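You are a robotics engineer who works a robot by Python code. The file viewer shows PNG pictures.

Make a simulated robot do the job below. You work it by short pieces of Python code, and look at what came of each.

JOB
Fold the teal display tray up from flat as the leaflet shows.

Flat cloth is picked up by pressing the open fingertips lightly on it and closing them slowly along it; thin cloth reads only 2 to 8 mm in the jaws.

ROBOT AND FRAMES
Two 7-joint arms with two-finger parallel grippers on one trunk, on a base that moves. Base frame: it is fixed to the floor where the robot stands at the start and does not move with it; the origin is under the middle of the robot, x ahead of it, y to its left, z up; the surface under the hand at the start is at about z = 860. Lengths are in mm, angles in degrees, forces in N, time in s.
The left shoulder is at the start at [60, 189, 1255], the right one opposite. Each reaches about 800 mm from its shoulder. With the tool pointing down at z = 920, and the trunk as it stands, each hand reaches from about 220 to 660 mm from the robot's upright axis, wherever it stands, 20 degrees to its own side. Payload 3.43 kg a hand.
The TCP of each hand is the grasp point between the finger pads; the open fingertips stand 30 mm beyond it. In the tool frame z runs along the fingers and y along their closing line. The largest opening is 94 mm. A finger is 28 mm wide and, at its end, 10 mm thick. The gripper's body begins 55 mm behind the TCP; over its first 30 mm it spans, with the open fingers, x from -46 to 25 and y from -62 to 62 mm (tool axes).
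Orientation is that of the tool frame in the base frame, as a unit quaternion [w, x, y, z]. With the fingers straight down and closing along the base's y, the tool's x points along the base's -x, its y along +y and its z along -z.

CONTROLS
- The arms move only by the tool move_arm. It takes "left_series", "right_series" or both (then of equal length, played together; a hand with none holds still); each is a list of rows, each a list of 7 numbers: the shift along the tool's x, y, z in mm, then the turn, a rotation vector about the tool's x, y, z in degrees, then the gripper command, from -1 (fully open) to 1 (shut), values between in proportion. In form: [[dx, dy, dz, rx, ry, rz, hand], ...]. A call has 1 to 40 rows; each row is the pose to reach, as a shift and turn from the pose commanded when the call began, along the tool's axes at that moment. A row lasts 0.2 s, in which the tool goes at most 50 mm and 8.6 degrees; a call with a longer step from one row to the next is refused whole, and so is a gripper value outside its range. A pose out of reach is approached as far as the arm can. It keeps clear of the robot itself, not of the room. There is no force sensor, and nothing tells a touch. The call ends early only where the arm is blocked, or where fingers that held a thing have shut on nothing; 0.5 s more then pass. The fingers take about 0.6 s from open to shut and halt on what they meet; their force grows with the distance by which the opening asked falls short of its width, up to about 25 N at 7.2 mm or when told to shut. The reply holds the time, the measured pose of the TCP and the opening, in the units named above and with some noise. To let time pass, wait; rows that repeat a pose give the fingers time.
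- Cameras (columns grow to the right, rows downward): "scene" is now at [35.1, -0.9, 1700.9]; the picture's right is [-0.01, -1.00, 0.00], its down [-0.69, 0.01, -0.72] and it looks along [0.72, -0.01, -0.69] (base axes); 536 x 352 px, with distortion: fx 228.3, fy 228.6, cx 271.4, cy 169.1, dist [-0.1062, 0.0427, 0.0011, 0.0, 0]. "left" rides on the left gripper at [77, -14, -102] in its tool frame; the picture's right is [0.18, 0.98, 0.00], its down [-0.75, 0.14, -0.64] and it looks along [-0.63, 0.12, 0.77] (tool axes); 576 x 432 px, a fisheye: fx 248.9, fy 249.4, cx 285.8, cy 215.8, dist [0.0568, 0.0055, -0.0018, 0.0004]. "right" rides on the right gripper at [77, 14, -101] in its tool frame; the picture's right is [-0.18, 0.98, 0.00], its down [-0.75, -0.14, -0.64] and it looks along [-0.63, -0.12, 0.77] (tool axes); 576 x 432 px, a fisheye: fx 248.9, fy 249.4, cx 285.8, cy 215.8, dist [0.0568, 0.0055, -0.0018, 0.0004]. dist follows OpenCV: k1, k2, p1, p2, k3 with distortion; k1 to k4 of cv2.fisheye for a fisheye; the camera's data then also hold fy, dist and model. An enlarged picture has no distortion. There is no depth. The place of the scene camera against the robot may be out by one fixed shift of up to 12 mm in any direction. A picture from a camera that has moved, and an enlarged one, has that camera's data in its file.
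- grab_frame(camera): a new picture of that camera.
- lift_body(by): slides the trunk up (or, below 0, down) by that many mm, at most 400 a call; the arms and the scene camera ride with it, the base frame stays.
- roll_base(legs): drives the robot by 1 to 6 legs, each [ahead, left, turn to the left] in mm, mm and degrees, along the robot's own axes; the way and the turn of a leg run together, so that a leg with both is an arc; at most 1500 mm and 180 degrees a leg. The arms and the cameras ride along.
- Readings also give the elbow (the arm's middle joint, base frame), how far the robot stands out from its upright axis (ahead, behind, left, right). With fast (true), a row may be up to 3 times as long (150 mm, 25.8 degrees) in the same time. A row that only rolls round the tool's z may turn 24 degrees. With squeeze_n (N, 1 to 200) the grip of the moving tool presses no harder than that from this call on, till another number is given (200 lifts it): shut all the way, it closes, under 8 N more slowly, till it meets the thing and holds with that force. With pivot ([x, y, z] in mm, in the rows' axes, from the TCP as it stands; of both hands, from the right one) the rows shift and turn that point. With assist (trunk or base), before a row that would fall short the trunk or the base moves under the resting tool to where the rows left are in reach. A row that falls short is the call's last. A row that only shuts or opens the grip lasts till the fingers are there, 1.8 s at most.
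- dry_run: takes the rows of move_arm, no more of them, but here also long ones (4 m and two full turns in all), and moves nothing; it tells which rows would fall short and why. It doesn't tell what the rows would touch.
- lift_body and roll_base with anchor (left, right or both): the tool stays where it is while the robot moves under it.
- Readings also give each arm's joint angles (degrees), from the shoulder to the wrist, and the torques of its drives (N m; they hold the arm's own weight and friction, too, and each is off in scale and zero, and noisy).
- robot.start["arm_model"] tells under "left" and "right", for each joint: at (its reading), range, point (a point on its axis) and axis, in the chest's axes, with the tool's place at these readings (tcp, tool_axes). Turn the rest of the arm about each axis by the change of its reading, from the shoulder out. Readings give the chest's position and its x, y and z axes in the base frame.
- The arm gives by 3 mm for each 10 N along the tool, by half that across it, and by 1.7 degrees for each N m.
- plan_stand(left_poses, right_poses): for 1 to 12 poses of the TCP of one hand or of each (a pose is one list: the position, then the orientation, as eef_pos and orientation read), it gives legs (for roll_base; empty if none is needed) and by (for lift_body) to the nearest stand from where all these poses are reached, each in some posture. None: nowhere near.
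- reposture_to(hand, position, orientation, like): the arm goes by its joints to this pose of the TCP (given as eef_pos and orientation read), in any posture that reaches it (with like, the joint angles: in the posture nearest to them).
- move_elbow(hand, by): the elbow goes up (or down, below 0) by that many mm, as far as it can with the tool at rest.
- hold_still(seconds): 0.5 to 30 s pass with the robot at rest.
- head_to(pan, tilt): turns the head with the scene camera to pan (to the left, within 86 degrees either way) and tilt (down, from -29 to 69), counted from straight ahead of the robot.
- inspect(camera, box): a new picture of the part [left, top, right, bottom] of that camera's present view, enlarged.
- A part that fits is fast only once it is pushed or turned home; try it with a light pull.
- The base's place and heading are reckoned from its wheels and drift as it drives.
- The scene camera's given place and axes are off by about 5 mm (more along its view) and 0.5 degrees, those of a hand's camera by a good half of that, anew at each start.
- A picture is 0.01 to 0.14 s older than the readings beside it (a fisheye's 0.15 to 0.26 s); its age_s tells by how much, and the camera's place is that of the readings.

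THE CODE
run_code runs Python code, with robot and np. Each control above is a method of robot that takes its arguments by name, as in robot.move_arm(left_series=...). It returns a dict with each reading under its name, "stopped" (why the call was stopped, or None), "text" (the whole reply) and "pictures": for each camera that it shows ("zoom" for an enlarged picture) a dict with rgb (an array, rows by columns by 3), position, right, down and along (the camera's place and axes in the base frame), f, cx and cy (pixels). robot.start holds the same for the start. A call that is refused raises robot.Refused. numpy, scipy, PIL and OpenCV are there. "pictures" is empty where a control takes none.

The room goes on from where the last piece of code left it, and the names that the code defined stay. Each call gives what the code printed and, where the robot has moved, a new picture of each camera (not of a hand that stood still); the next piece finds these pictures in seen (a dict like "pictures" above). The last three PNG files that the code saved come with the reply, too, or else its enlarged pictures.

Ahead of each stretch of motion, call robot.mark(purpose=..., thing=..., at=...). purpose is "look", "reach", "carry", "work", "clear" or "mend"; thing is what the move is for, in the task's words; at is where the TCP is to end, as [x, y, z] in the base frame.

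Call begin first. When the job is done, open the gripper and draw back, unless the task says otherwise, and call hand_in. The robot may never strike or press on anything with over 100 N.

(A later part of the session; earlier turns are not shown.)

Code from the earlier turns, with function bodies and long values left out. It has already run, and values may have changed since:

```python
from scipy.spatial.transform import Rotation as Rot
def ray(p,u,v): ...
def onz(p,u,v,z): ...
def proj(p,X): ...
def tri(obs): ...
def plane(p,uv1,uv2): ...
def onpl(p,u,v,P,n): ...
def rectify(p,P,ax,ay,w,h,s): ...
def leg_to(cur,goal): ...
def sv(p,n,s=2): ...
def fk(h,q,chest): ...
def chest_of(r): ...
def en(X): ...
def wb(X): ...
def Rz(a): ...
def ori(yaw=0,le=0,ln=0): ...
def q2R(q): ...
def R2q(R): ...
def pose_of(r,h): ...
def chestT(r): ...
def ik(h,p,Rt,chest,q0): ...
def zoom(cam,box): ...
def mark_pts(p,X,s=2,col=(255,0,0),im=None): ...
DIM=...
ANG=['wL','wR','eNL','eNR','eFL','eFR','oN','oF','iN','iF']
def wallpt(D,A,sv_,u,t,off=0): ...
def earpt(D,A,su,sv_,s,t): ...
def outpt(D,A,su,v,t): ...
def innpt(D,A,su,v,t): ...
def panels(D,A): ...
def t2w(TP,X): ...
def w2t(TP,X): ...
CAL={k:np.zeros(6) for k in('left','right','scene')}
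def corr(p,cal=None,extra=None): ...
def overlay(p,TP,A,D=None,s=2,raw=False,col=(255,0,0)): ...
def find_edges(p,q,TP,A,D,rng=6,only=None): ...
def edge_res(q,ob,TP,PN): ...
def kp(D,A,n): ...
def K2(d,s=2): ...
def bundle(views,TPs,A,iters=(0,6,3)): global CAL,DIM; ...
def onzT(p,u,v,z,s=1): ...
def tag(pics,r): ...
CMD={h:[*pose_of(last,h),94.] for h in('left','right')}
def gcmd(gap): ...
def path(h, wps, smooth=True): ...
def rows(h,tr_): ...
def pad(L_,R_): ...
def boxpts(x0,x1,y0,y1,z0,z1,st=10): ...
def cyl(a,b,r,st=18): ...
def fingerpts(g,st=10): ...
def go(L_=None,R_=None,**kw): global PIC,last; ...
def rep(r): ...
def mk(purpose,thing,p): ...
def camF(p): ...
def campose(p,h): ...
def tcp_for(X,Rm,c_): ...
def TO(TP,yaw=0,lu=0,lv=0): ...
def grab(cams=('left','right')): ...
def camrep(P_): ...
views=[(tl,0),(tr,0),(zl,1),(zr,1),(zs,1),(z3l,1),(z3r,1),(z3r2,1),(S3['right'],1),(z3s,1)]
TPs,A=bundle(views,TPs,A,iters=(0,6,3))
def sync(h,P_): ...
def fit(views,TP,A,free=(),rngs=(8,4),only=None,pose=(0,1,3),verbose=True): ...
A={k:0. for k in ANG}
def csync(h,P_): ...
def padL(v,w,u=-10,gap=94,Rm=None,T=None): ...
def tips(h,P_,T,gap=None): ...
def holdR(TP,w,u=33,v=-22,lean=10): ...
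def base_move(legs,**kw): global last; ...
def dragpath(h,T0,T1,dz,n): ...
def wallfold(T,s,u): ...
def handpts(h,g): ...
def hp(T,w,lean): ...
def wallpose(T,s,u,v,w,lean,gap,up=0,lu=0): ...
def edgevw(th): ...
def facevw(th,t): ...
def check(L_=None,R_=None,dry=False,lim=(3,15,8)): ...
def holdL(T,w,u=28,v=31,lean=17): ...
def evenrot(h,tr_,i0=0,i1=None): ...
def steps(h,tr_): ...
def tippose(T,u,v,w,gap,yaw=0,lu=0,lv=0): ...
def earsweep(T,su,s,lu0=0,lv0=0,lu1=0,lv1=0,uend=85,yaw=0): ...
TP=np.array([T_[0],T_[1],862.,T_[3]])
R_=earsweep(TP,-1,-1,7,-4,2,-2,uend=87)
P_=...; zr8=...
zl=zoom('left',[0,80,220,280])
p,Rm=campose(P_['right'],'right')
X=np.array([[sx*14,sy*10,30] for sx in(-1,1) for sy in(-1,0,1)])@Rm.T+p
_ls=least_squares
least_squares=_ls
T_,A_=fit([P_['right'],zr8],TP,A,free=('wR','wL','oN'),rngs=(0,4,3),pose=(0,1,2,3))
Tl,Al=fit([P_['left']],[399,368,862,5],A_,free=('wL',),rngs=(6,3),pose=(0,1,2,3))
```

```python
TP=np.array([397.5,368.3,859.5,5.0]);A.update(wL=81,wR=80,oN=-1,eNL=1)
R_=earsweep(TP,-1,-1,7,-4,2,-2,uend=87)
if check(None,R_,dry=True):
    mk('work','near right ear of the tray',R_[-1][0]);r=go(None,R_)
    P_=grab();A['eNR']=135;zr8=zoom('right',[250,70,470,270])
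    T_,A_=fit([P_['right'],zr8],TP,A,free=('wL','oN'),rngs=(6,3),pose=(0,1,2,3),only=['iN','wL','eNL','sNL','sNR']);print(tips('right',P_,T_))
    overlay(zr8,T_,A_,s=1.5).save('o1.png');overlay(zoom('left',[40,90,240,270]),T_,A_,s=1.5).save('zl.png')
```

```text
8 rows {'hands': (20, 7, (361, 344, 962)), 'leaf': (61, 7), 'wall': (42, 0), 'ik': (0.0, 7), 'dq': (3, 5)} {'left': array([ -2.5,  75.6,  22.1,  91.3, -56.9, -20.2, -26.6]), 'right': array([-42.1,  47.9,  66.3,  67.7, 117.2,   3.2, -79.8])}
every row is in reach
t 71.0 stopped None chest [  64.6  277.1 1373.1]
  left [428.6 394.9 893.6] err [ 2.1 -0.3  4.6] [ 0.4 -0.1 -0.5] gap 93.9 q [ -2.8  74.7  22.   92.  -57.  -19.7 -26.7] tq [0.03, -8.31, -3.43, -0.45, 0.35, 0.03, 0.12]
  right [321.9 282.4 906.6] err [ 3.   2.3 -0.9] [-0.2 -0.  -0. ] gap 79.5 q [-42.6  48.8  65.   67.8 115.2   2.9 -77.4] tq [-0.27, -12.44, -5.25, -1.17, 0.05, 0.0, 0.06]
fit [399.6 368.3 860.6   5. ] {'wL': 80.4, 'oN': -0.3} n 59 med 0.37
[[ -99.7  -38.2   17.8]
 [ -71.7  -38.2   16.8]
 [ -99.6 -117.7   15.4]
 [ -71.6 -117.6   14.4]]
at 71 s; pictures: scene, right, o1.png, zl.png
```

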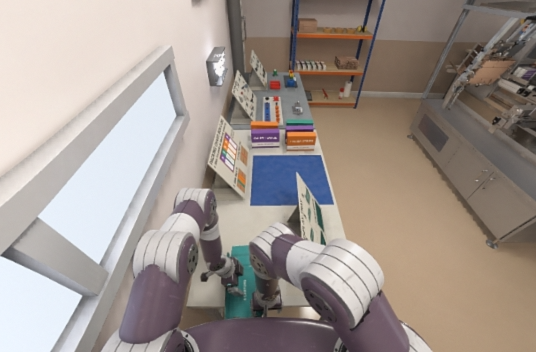

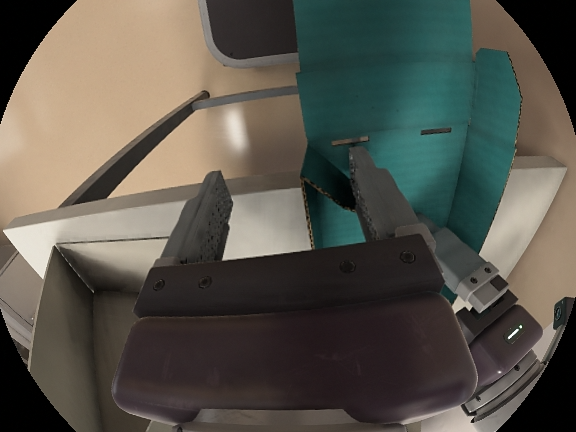

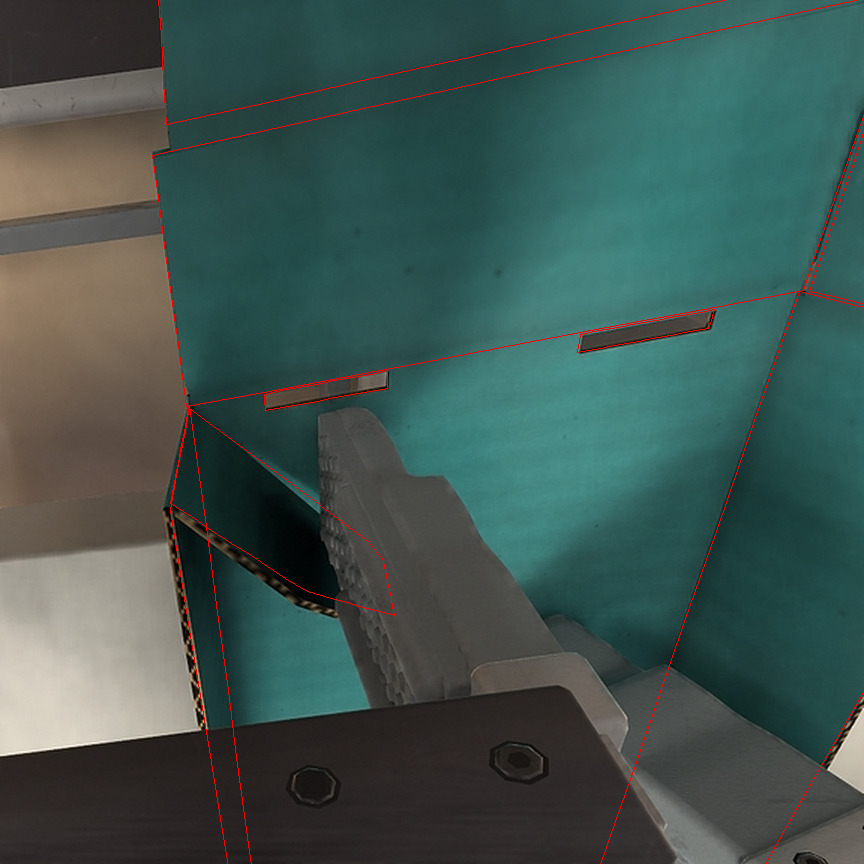

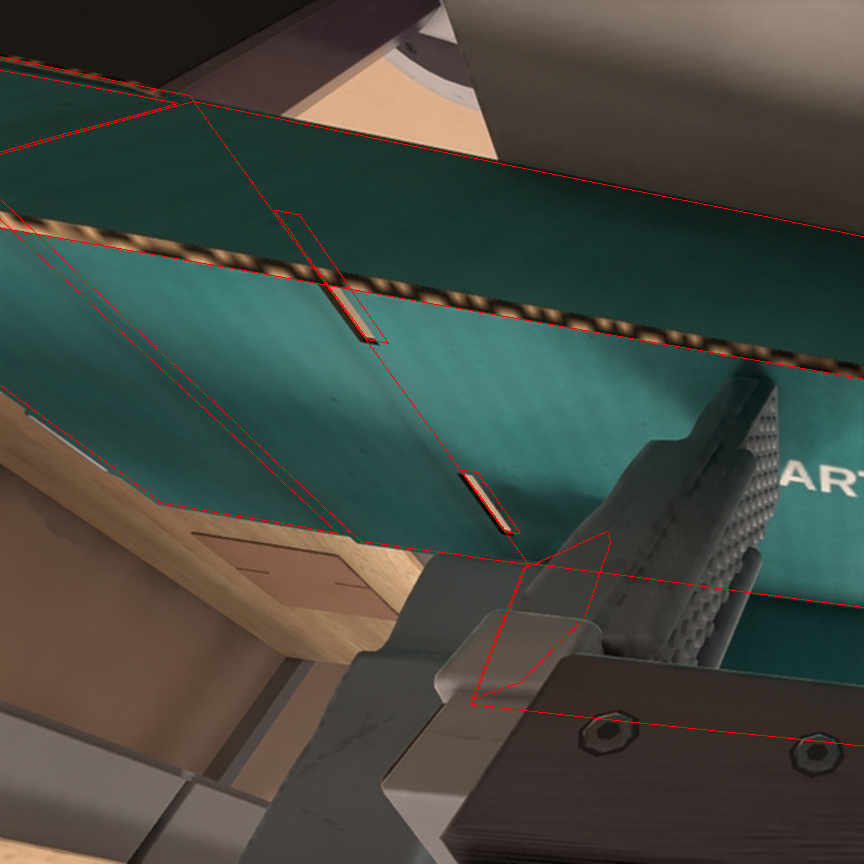

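```python
last=robot.hold_still(seconds=3)
TP=np.array([398.5,368.3,860.5,5.0])
R_=path('right',[(2,*tippose(TP,-112,-80,24,80,0,3,-3)),(2,*tippose(TP,-122,-82,60,60,0,4,-3)),(3,*tippose(TP,-20,-90,66,10,0,2,-3)),(4,*tippose(TP,125,-90,48,0,0,0,-2)),(3,*tippose(TP,149,-87,20,0,0,-2,-1))])
if check(None,R_+earsweep(TP,1,-1,-2,-1,0,-2,uend=87),dry=True):
    mk('reach','far right ear of the tray',R_[-1][0]);r=go(None,R_)
    P_=grab();A['eNR']=80;zr8=zoom('right',[230,0,480,260]);zs7=zoom('scene',[195,235,290,330])
    T_,A_=fit([P_['right'],zr8],TP,A,free=('wL','wR'),rngs=(10,6,3),pose=(0,1,2,3));print(tips('right',P_,T_));camrep(P_)
    overlay(zr8,T_,A_,s=1.5).save('o1.png');overlay(zoom('left',[40,90,240,270]),Tl,A_,s=1.5).save('zl.png');overlay(zs7,T_,A_).save('os.png')
```

```text
22 rows {'hands': (12, 21, (462, 351, 1011)), 'leaf': (42, 6), 'wall': (43, 0), 'ik': (0.1, 7), 'dq': (44, 8)} {'left': array([ -2.4,  75.6,  22.1,  91.3, -56.9, -20.2, -26.6]), 'right': array([-28.2,  89.7,  -9.6,  86.1,   8.2,  13.1,  15.4])}
every row is in reach
t 77.9 stopped None chest [  66.6  277.6 1394.6]
  left [428.8 394.7 893.6] err [ 2.3 -0.5  4.6] [ 0.4 -0.  -0.4] gap 93.9 q [ -2.8  78.5  21.7  88.4 -56.9 -19.7 -26.5] tq [0.07, -7.62, -3.66, -0.52, 0.17, 0.24, 0.05]
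  right [555.5 297.8 908.7] err [ 2.   3.8 -1.8] [-0.1  0.1  0.2] gap 0.1 q [-25.6 101.9 -16.7  68.    0.4  24.6  20.4] tq [0.26, -17.72, -8.74, -3.03, 0.06, -0.02, 0.01]
fit [401.7 365.2 857.5   5.6] {'wL': 77.0, 'wR': 75.5} n 83 med 0.7
[[132.6 -82.6  20.8]
 [160.6 -82.9  21.6]
 [132.6 -82.7  20.8]
 [160.6 -83.   21.6]]
 cam left [429.7 393.9 896.4] err [ 3.3 -1.3  7.4] [ 0.3 -0.  -0.3]
 cam right [554.8 296.7 908.7] err [ 1.3  2.7 -1.8] [-0.2  0.2  0.1]
at 78 s; pictures: scene, right, o1.png, zl.png, os.png
```

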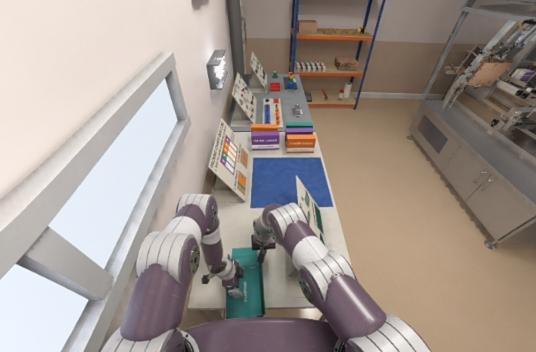

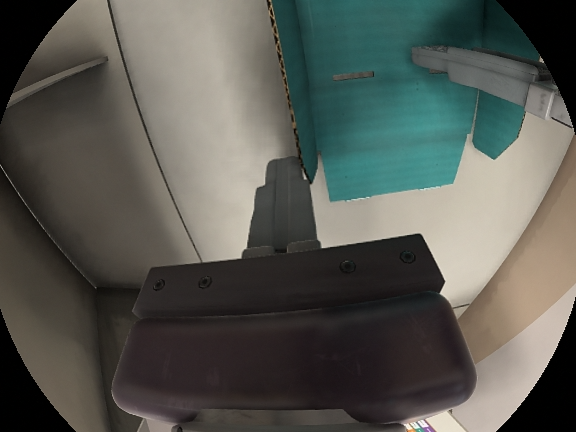

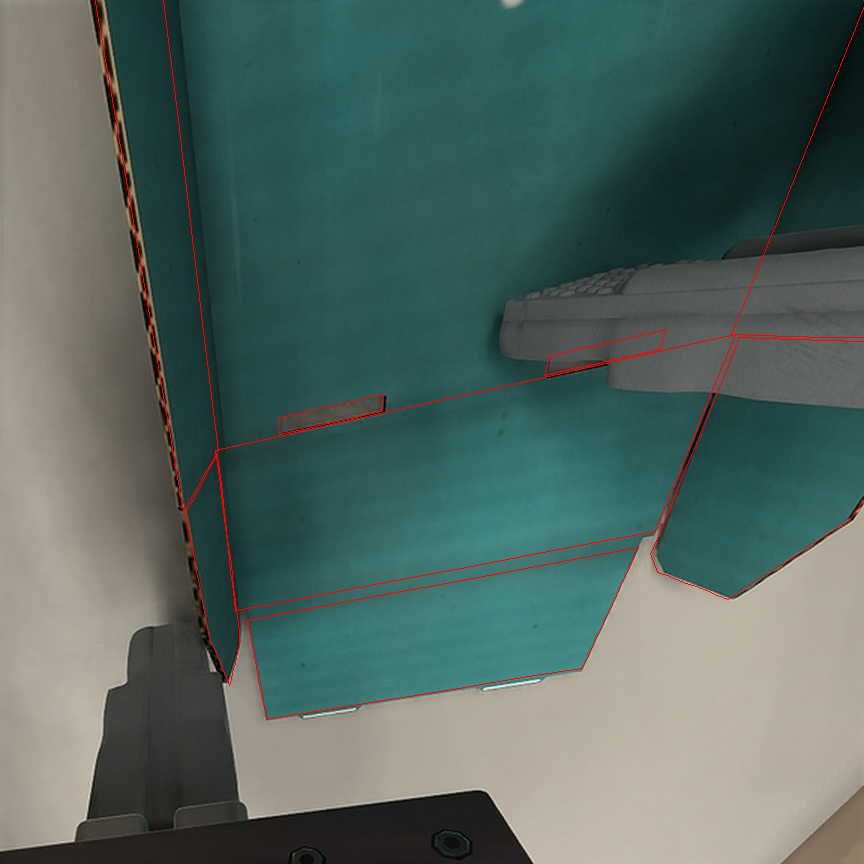

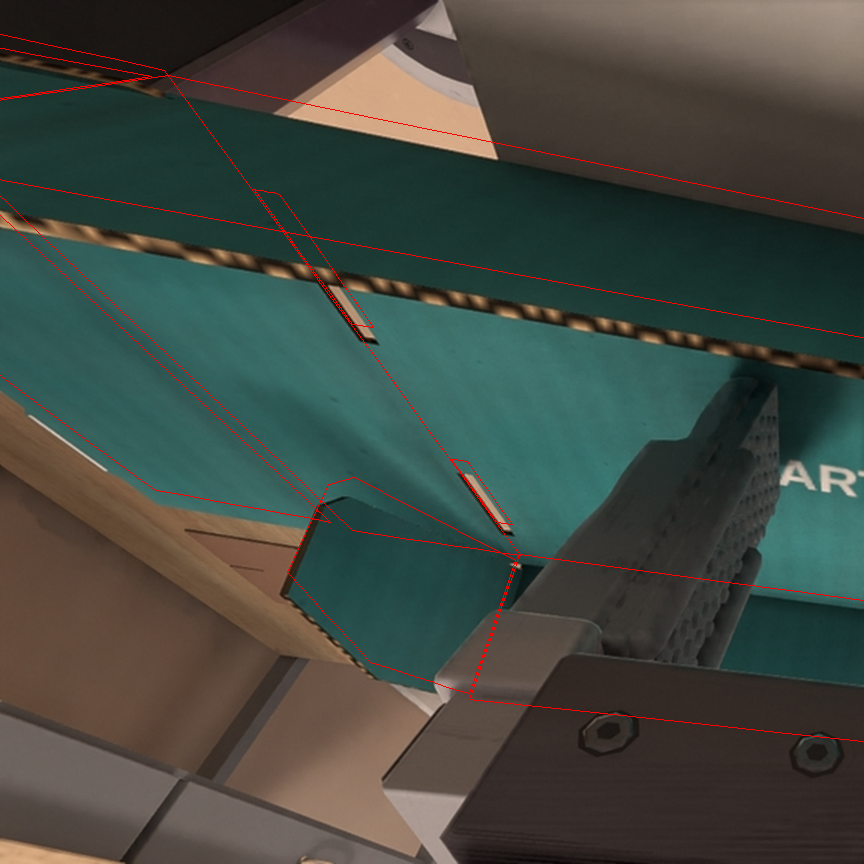

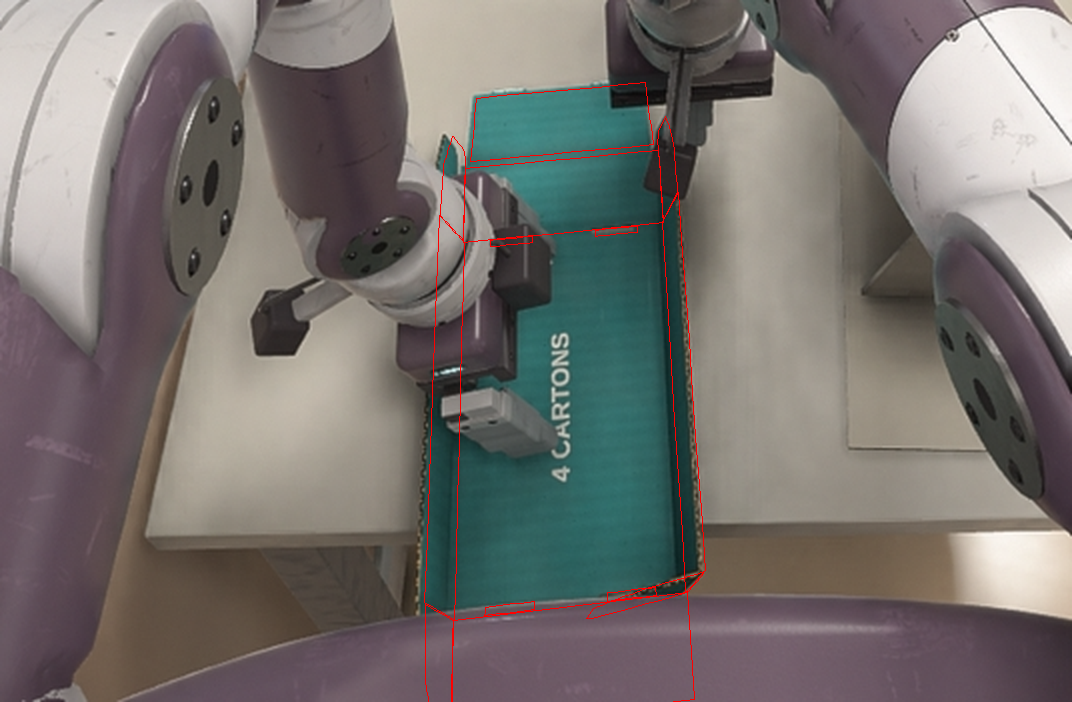

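```python
sync('right',P_);TP=np.array([401.3,365.8,858.5,5.5])
R_=earsweep(TP,1,-1,-2,-1,0,-2,uend=86)
if check(None,R_,dry=True):
    mk('work','far right ear of the tray',R_[-1][0]);r=go(None,R_)
    P_=grab();A['eFR']=138;zr8=zoom('right',[250,0,470,230])
    T_,A_=fit([P_['right'],zr8],TP,A,free=('wR','eFR'),rngs=(10,6,3),pose=(0,1,3));print(tips('right',P_,T_))
    overlay(zr8,T_,A_,s=1.5).save('o1.png')
```

```text
8 rows {'hands': (14, 7, (464, 348, 1018)), 'leaf': (53, 7), 'wall': (43, 0), 'ik': (0.0, 7), 'dq': (4, 4)} {'left': array([ -2.5,  79.7,  21.9,  87.5, -56.7, -20.2, -26.8]), 'right': array([-27.9,  95.5, -12.8,  83.4,   8.1,  13.3,  14.7])}
every row is in reach
t 80.7 stopped None chest [  66.5  277.5 1394.5]
  left [428.8 394.7 893.6] err [ 2.3 -0.5  4.6] [ 0.4 -0.  -0.4] gap 93.9 q [ -2.8  78.5  21.7  88.4 -56.9 -19.7 -26.4] tq [0.07, -8.55, -3.38, -0.34, 0.23, 0.3, -0.02]
  right [496.9 293.8 908.7] err [2.2 0.4 2.2] [ 0.1 -0.5 -0.3] gap 80.3 q [-28.   94.5 -11.8  83.5   7.5  12.8  15.7] tq [-0.02, -16.49, -7.66, -1.8, -0.02, 0.08, 0.01]
fit [399.2 368.  858.5   4.9] {'wR': 75.4, 'eFR': 138.0} n 39 med 0.33
[[  76.8  -42.7   20.4]
 [ 104.8  -42.5   20.5]
 [  77.2 -122.9   17.7]
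 [ 105.2 -122.8   17.8]]
at 81 s; pictures: scene, right, o1.png
```

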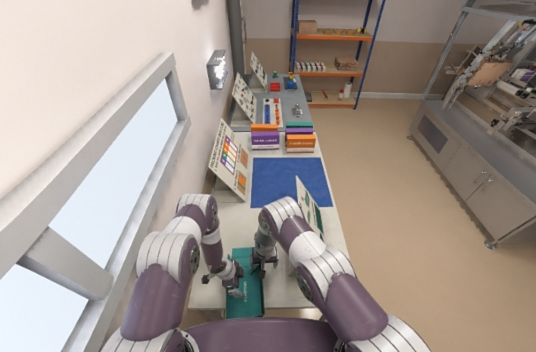

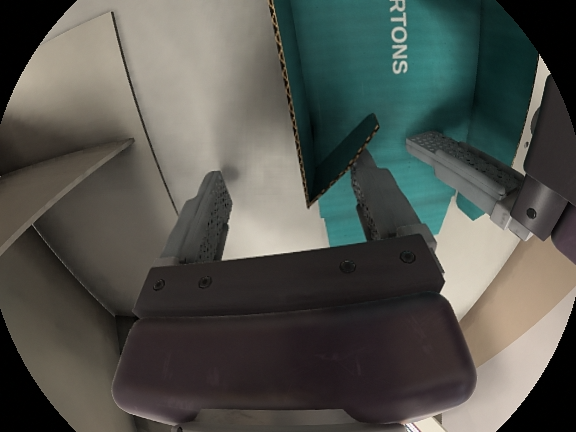

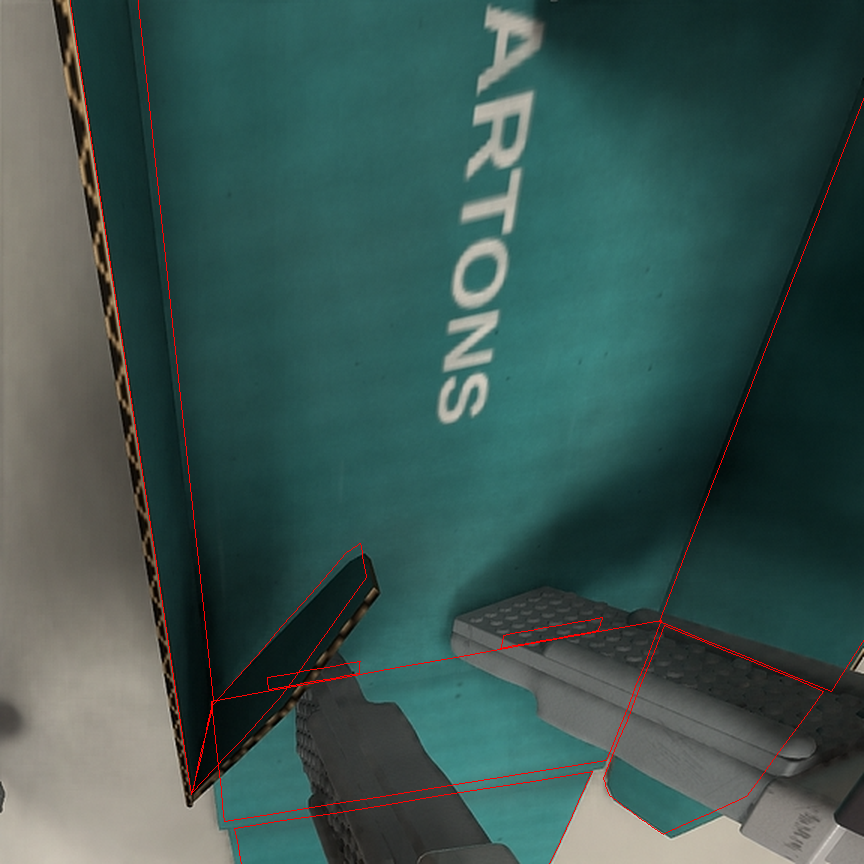

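```python
Uu=Rz(5)@[1,0,0]
r=go(None,path('right',[(1,CMD['right'][0]-Uu*3.5,None,None)]))
last=robot.hold_still(seconds=2.5)
TP=np.array([399,367.8,860.5,5.1])
def pinchR(T,dw,gap,u=45,lu=-24,lean=8):
    Rm=Rz(T[3])@Rot.from_euler('x',lean,degrees=True).as_matrix()@ori(0,lu,0);t=11+dw
    return tcp_for(t2w(T,[u,-61.7-t*np.sin(np.radians(lean)),t*np.cos(np.radians(lean))]),Rm,[0,0,30]),Rm,gap
R_=path('right',[(2,*tippose(TP,112,-80,24,80,0,-2,-3)),(2,*tippose(TP,120,-80,60,60,0,-9,-5)),(3,*pinchR(TP,50,36,u=48,lu=-22)),(3,*pinchR(TP,0,26))])
if check(None,R_,dry=True):
    mk('reach','right long wall of the tray',R_[-1][0]);r=go(None,R_)
    P_=grab();A.update(eFR=80,wR=78);zr8=zoom('right',[200,20,470,260]);zs7=zoom('scene',[195,235,290,330])
    T_,A_=fit([P_['right'],zr8,zs7],TP,A,free=('wL','wR'),rngs=(10,6,3),pose=(0,1,3));print(tips('right',P_,T_));camrep(P_)
    overlay(zr8,T_,A_,s=1.5).save('o1.png');overlay(zs7,T_,A_).save('os.png')
```

```text
t 81.2 stopped None chest [  66.4  277.4 1394.5]
  left [428.9 394.6 893.6] err [ 2.4 -0.6  4.6] [ 0.5 -0.1 -0.2] gap 93.9 q [ -2.8  78.5  21.7  88.4 -56.9 -19.7 -26.4] tq [-0.03, -7.9, -3.56, -0.2, 0.12, 0.32, 0.05]
  right [492.2 293.4 908.3] err [1.1 0.3 1.8] [ 0.1 -0.5 -0.3] gap 80.2 q [-28.1  94.2 -11.5  84.2   7.9  12.   15.5] tq [-0.38, -16.32, -7.56, -1.95, -0.07, 0.1, 0.08]
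10 rows {'hands': (9, 7, (400, 347, 1013)), 'leaf': (40, 6), 'wall': (43, 0), 'ik': (0.0, 9), 'dq': (29, 4)} {'left': array([ -2.5,  79.7,  21.8,  87.5, -56.8, -20.2, -26.7]), 'right': array([-38. ,  81.6,  18.4,  90.1,  11.6, -35.1,  23.9])}
every row is in reach
t 86.6 stopped None chest [  65.1  276.4 1374.1]
  left [428.7 394.7 893.6] err [ 2.2 -0.5  4.6] [ 0.5 -0.  -0. ] gap 93.8 q [ -2.8  74.5  22.3  91.8 -56.6 -19.8 -26.6] tq [0.03, -7.72, -3.8, -0.5, 0.09, 0.28, -0.01]
  right [438.8 303.2 901.6] err [ 1.1 -0.7  3.1] [ 0.  -0.5 -0.1] gap 26.5 q [-38.1  49.3  81.5  40.4  23.7 -17.4  10.8] tq [0.27, -12.03, -5.53, -2.33, -0.11, -0.35, 0.07]
fit [400.7 368.6 860.5   5.2] {'wL': 79.5, 'wR': 75.0} n 75 med 0.55
[[ 31.  -51.3   8.6]
 [ 56.5 -53.   20.1]
 [ 30.9 -77.6   4.9]
 [ 56.4 -79.3  16.3]]
 cam left [429.3 393.8 893.9] err [ 2.8 -1.4  4.9] [ 0.5 -0.1 -0.1]
 cam right [438.1 302.7 900. ] err [ 0.5 -1.3  1.5] [ 0.1 -0.3 -0.2]
at 87 s; pictures: scene, right, o1.png, os.png
```

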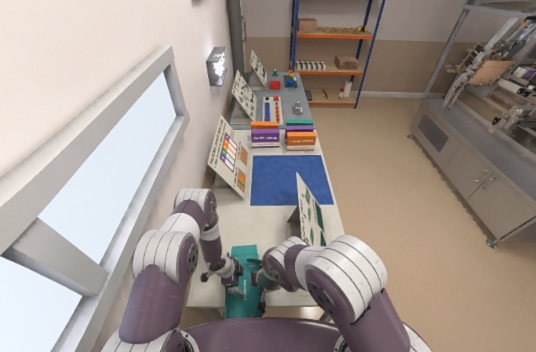

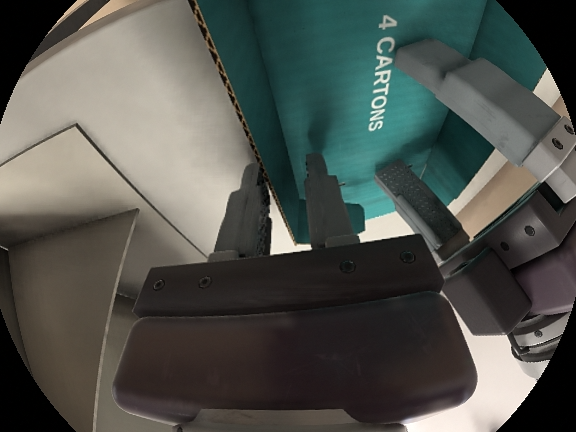

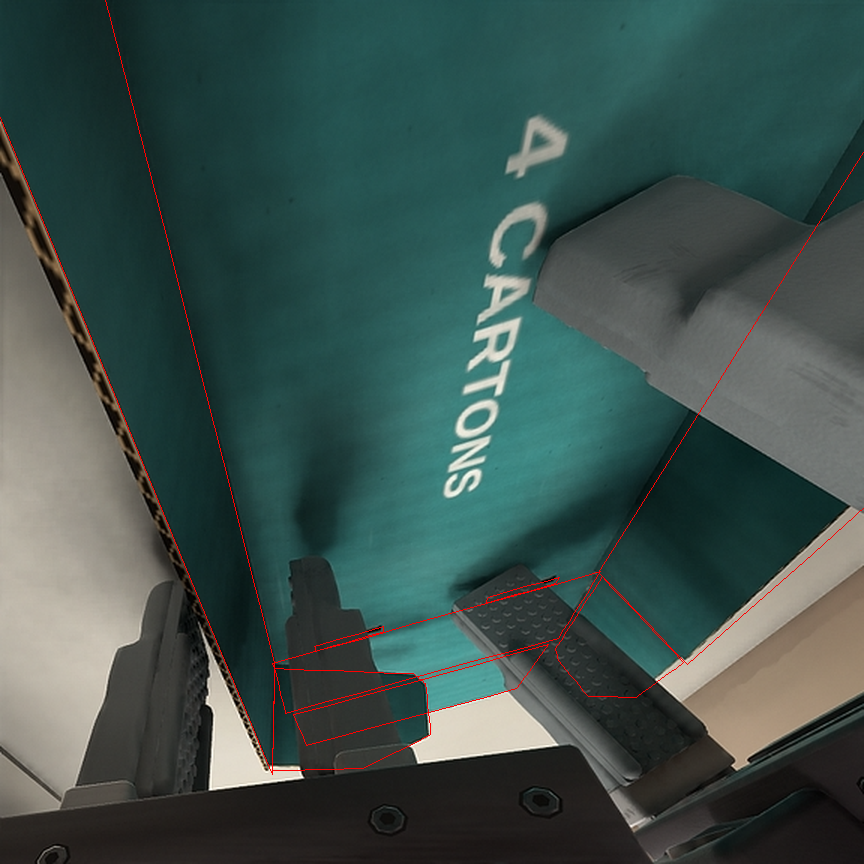

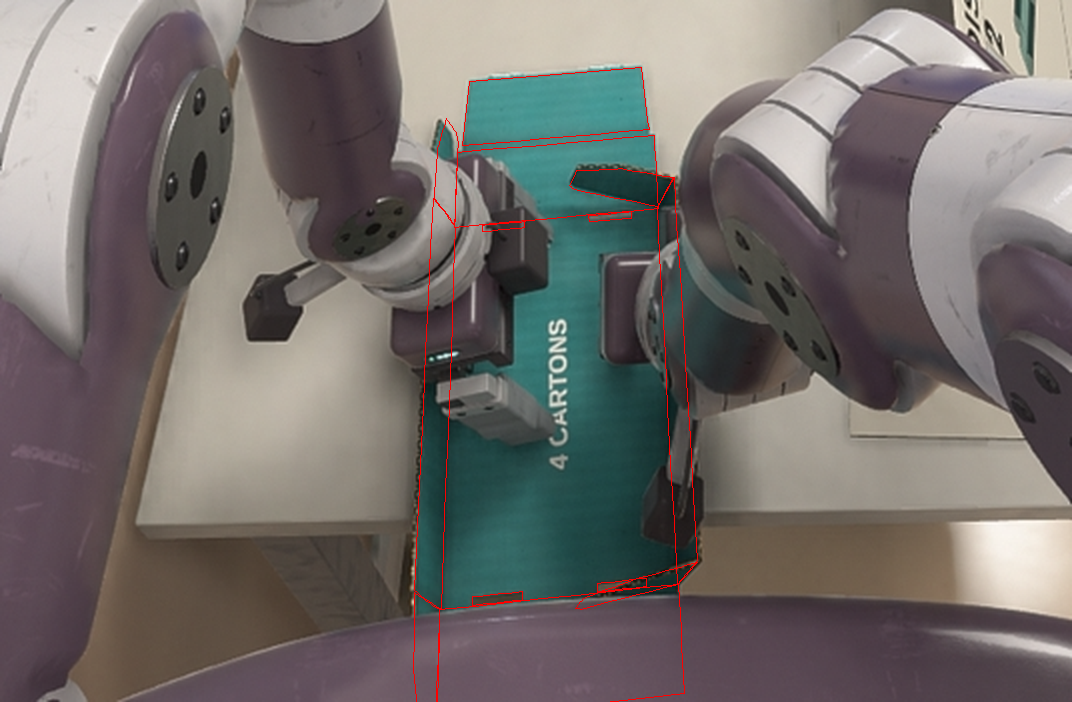

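```python
sync('right',P_);TP=np.array([400.2,368.2,860.5,5.2]);TP1=np.array([456,374,860.5,6.])
CMD['left'][0]=CMD['left'][0]+[2,-0.5,0]
R_=path('right',[(2,*pinchR(TP,-.5,20,lean=7)),(3,*pinchR(TP,-.5,0,lean=2)),(1,None,None,0),(5,*pinchR(TP1,-.5,0,lean=2))])
L_=evenrot('left',path('left',[(3,*holdL(TP,58,28,44),60),(4,t2w(TP1,[-70,80,92]),None,10),(4,t2w(TP1,[-135,92,80]),None,0),(3,*tippose(TP1,-149,92,26,0,0,4,1))]),3)
print(steps('left',L_))
if check(L_+earsweep(TP1,-1,1,4,1,2,3,uend=86),R_,dry=True):
    mk('carry','teal display tray',R_[-1][0]);r=go(L_,R_)
    P_=grab();A.update(wR=88,wL=78);zl8=zoom('left',[100,60,340,260]);zs7=zoom('scene',[195,228,290,323])
    T_,A_=fit([P_['left'],zl8],TP1,A,free=('wL','oN'),rngs=(10,6,3),pose=(0,1,2,3));print(tips('left',P_,T_));camrep(P_)
    fit([P_['right'],zs7],TP1,A,free=('wL',),rngs=(10,6,3))
    overlay(zl8,T_,A_,s=1.5).save('o1.png');overlay(zs7,T_,A_).save('os.png')
```

```text
(np.float64(29.421558050453463), np.float64(8.41234647465393))
22 rows {'hands': (16, 0, (382, 350, 983)), 'leaf': (45, 0), 'wall': (26, 6), 'ik': (0.0, 21), 'dq': (8, 13)} {'left': array([ -2.1,  66.3,  32.1,  99.7, -11.2, -16.8,  18.5]), 'right': array([-36.1,  63.3,  54. ,  50.7,  46.7, -14.1, -17.1])}
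every row is in reach
t 90.5 stopped None chest [  65.2  277.2 1373.5]
  left [300.4 448.2 918.9] err [ 0.2 -2.4  2.5] [ 0.5  0.1 -0.1] gap 0.2 q [ -4.6  62.3  40.9 105.   -2.9 -24.4  12.9] tq [-0.42, -9.83, -2.96, 2.02, 0.01, -0.04, 0.0]
  right [495.6 314.4 898.3] err [ 0.3 -0.4 -0.1] [ 0.1  0.2 -0.1] gap 5.4 q [-36.1  62.7  54.6  50.7  46.7 -14.1 -16.8] tq [-0.05, -12.94, -6.07, -2.07, -0.1, -0.25, 0.14]
fit [455.2 371.9 861.9   6.1] {'wL': 80.1, 'oN': 1.1} n 96 med 0.8
[[-162.8   90.8   29.9]
 [-134.8   90.7   27.9]
 [-162.8   90.6   29.9]
 [-134.8   90.5   27.9]]
 cam left [299.8 446.9 920.7] err [-0.4 -3.7  4.2] [ 0.4  0.2 -0.2]
 cam right [495.8 314.6 899.3] err [ 0.6 -0.1  0.9] [ 0.1  0.2 -0.2]
fit [457.5 374.  860.5   6.4] {'wL': 78.7} n 85 med 0.76
at 90 s; pictures: scene, right, left, o1.png, os.png
```

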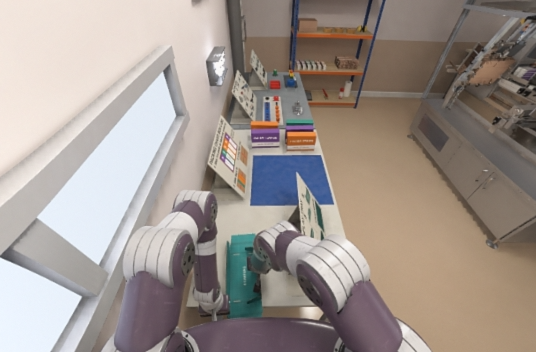

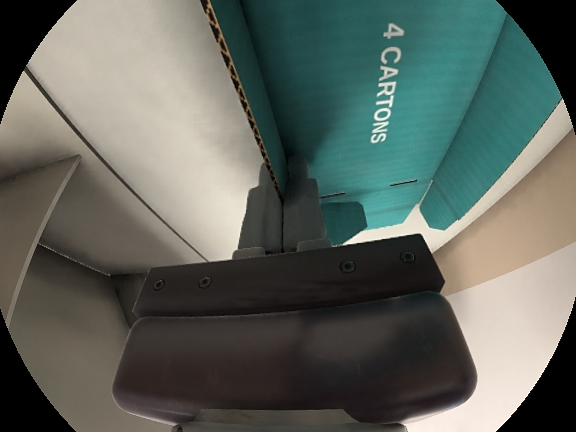

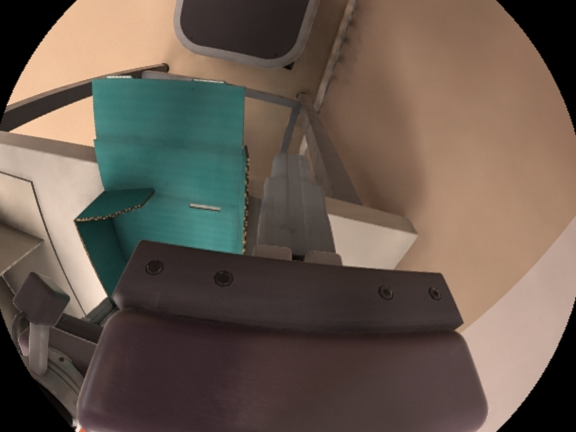

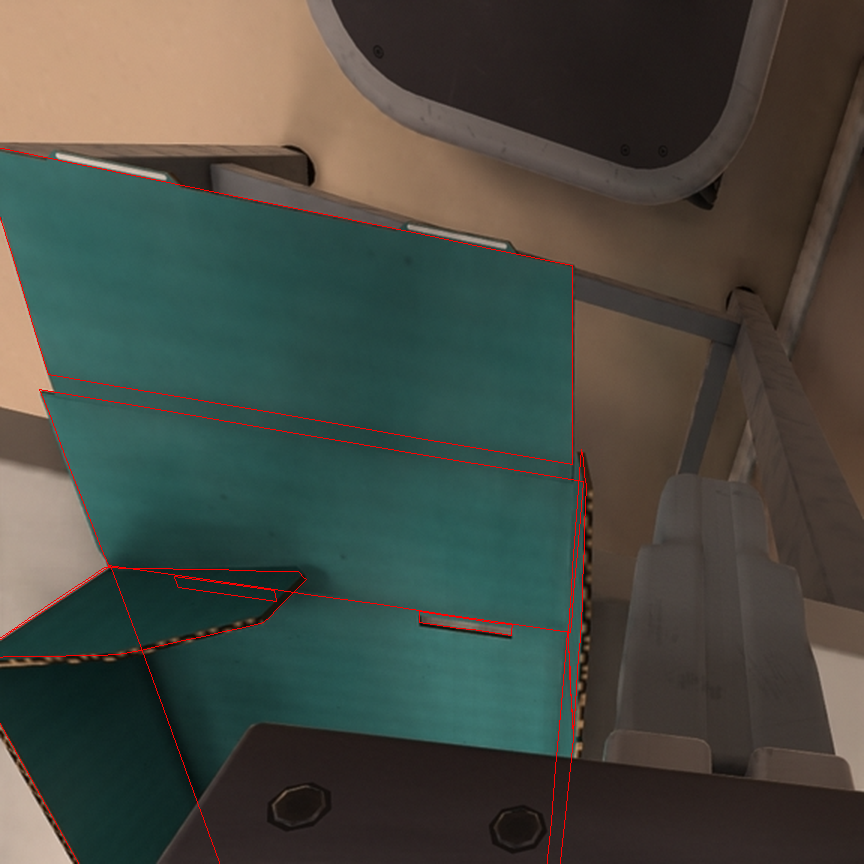

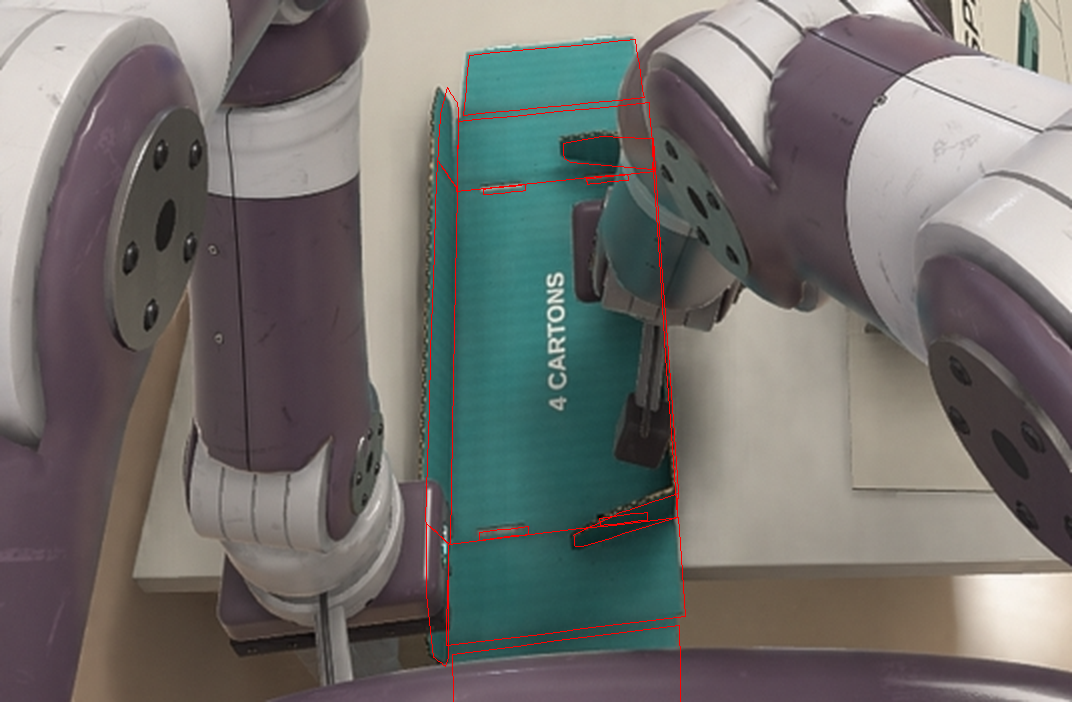

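```python
sync('left',P_);TP=np.array([455.8,372.8,861.5,6.2])
L_=earsweep(TP,-1,1,4,1,2,3,uend=85)
if check(L_,None,dry=True):
    mk('work','near left ear of the tray',L_[-1][0]);r=go(L_)
    P_=grab();A['eNL']=138;zl8=zoom('left',[100,60,340,260]);zs7=zoom('scene',[195,228,290,323])
    T_,A_=fit([P_['left'],zl8],TP,A,free=('wL',),rngs=(8,4,3),pose=(0,1,3));print(tips('left',P_,T_))
    overlay(zl8,T_,A_,s=1.5).save('o1.png')
```

```text
8 rows {'hands': (26, 6, (421, 366, 990)), 'leaf': (68, 0), 'wall': (42, 0), 'ik': (0.0, 7), 'dq': (5, 0)} {'left': array([ -2.6,  64.7,  34.3,  98.4, -11.6, -16.2,  19.6]), 'right': array([-35.9,  62.9,  54.4,  50.6,  46.6, -14.1, -17. ])}
every row is in reach
t 92.4 stopped None chest [  65.4  277.1 1373.5]
  left [362.7 444.7 907. ] err [-0.8 -0.1 -2.4] [-0.4 -0.2  0.1] gap 80.3 q [ -2.2  64.9  35.1  97.9 -12.3 -17.   20. ] tq [0.24, -10.57, -4.0, 1.07, 0.0, -0.2, 0.02]
  right [496.4 314.8 898.5] err [1.2 0.  0.1] [ 0.1 -0.1 -0. ] gap 5.4 q [-36.2  62.6  54.9  50.5  46.3 -14.3 -16.6] tq [-0.52, -13.11, -5.73, -2.26, -0.1, -0.14, 0.0]
fit [456.  371.5 861.5   5.2] {'wL': 77.3} n 42 med 0.87
[[-100.6  120.4   13.9]
 [ -72.6  120.9   13. ]
 [ -99.    40.2   18.6]
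 [ -71.    40.7   17.7]]
at 93 s; pictures: scene, left, o1.png
```

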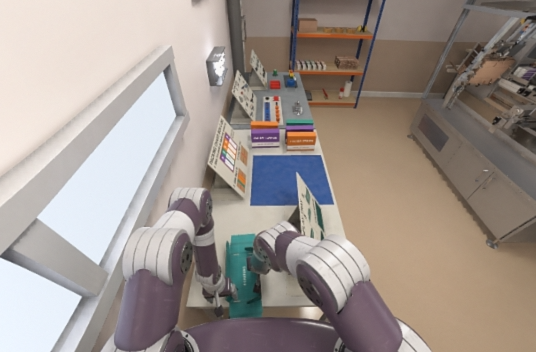

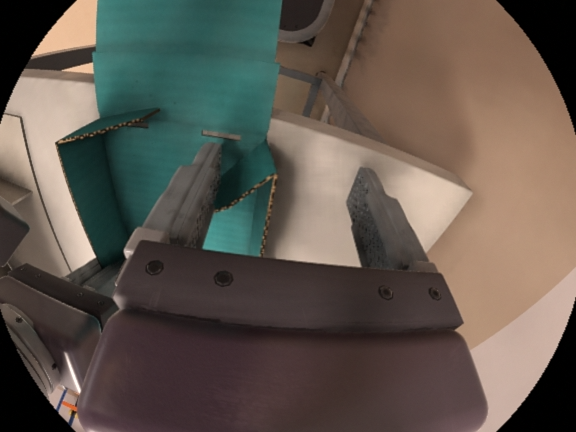

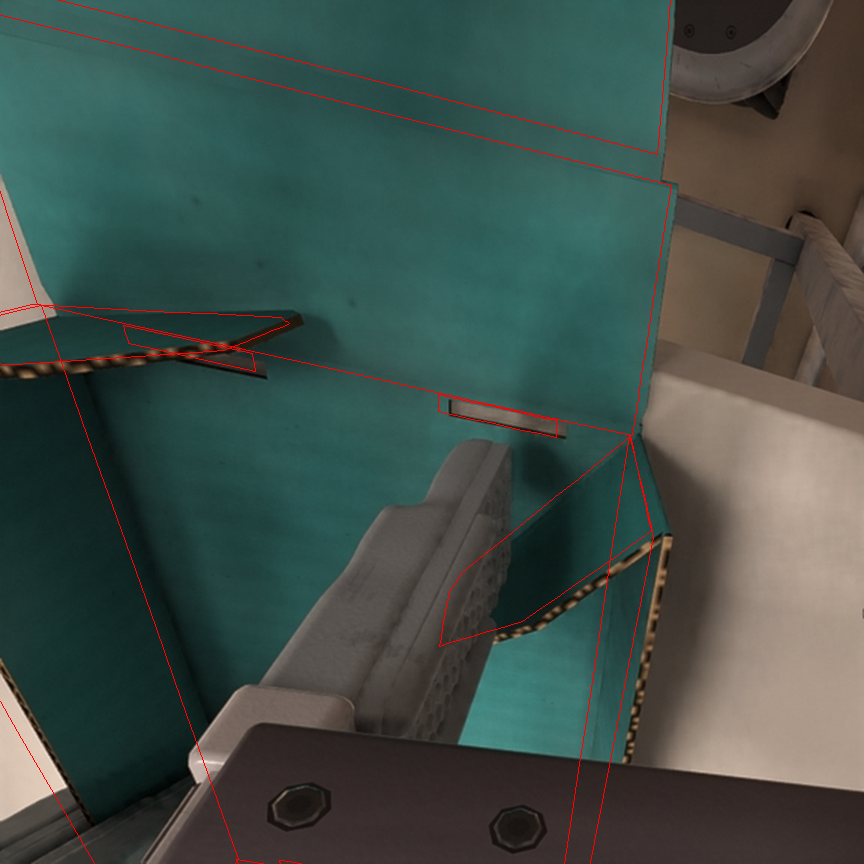

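```python
last=robot.hold_still(seconds=2.7)
L_=path('left',[(2,*tippose(TP,-112,80,25,80,0,3,3)),(2,*tippose(TP,-122,82,62,60,0,3,3)),(3,*tippose(TP,-20,88,66,10,0,2,1)),(4,*tippose(TP,125,91,52,0,0,-1,-1)),(3,*tippose(TP,149,89,22,0,0,-2,-1))])
if check(L_+earsweep(TP,1,1,-2,-1,0,2,uend=84),None,dry=True):
    mk('reach','far left ear of the tray',L_[-1][0]);r=go(L_)
    P_=grab();A['eNL']=80;zl8=zoom('left',[90,0,340,250]);zs7=zoom('scene',[195,228,290,323])
    T_,A_=fit([P_['left'],zl8],TP,A,free=('wL',),rngs=(10,6,3),pose=(0,1,2,3));print(tips('left',P_,T_));camrep(P_)
    overlay(zl8,T_,A_,s=1.5).save('o1.png');overlay(zs7,T_,A_).save('os.png')
```

```text
22 rows {'hands': (24, 21, (508, 376, 969)), 'leaf': (68, 0), 'wall': (40, 9), 'ik': (0.0, 21), 'dq': (27, 7)} {'left': array([ 0.2, 74.6, 19.9, 71.6,  8.2, 13.8, -2.3]), 'right': array([-36. ,  62.9,  54.4,  50.6,  46.6, -14.1, -17. ])}
left hand would fall short: row 9, 10, 11, 12, 13, 14, 15, 16, 17, 18, 19, 20, 21, 22 (row 9: the arm can't take that pose from this posture; short by 44.0 mm and 1.0 degrees; another posture of the arm reaches the last pose; with assist the robot looks for a place from which the rows are in reach)
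at 96 s; pictures: scene
```

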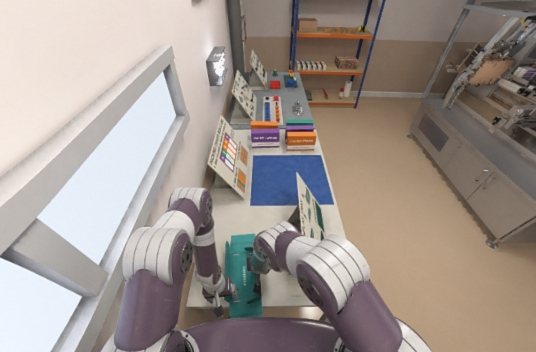

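```python
L_=path('left',[(2,*tippose(TP,-112,80,25,80,0,2,2)),(2,*tippose(TP,-122,82,62,60,0,0,0)),(3,*tippose(TP,-20,88,66,10)),(4,*tippose(TP,125,91,52,0)),(3,*tippose(TP,149,89,22,0))])
if check(L_+earsweep(TP,1,1,0,0,0,1,uend=84),None,dry=True):
    mk('reach','far left ear of the tray',L_[-1][0]);r=go(L_)
    P_=grab();A['eNL']=80;zl8=zoom('left',[90,0,340,250]);zs7=zoom('scene',[195,228,290,323])
    T_,A_=fit([P_['left'],zl8],TP,A,free=('wL',),rngs=(10,6,3),pose=(0,1,2,3));print(tips('left',P_,T_));camrep(P_)
    overlay(zl8,T_,A_,s=1.5).save('o1.png');overlay(zs7,T_,A_).save('os.png')
```

```text
22 rows {'hands': (23, 21, (508, 376, 969)), 'leaf': (68, 0), 'wall': (39, 9), 'ik': (0.0, 21), 'dq': (8, 9)} {'left': array([-0.3, 75.6, 17.7, 73.2,  4.1, 13.4,  2.3]), 'right': array([-36. ,  62.9,  54.4,  50.6,  46.6, -14.1, -17. ])}
every row is in reach
t 98.9 stopped None chest [  65.8  277.3 1373.5]
  left [594.7 480.2 913.4] err [ 0.4  2.8 -0.1] [-0.2 -0.3  0.2] gap 0.3 q [ 1.5 84.1 10.  58.8  0.5 26.7  4.2] tq [-0.09, -15.2, -7.83, -2.56, 0.04, -0.14, -0.02]
  right [496.4 314.6 898.5] err [ 1.2 -0.2  0.1] [ 0.  -0.1  0.1] gap 5.4 q [-36.1  62.4  55.2  50.4  46.  -14.3 -16.5] tq [0.27, -12.84, -5.72, -2.35, -0.08, -0.23, 0.12]
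fit [458.2 372.7 861.2   6.5] {'wL': 68.2} n 105 med 0.37
[[134.5  90.6  23.9]
 [162.5  90.5  24. ]
 [134.5  90.3  23.9]
 [162.5  90.2  24. ]]
 cam left [595.4 479.4 915.2] err [1.1 2.1 1.7] [-0.2 -0.3  0.2]
 cam right [495.2 315.2 898.1] err [-0.   0.5 -0.3] [0.1 0.1 0.1]
at 99 s; pictures: scene, left, o1.png, os.png
```

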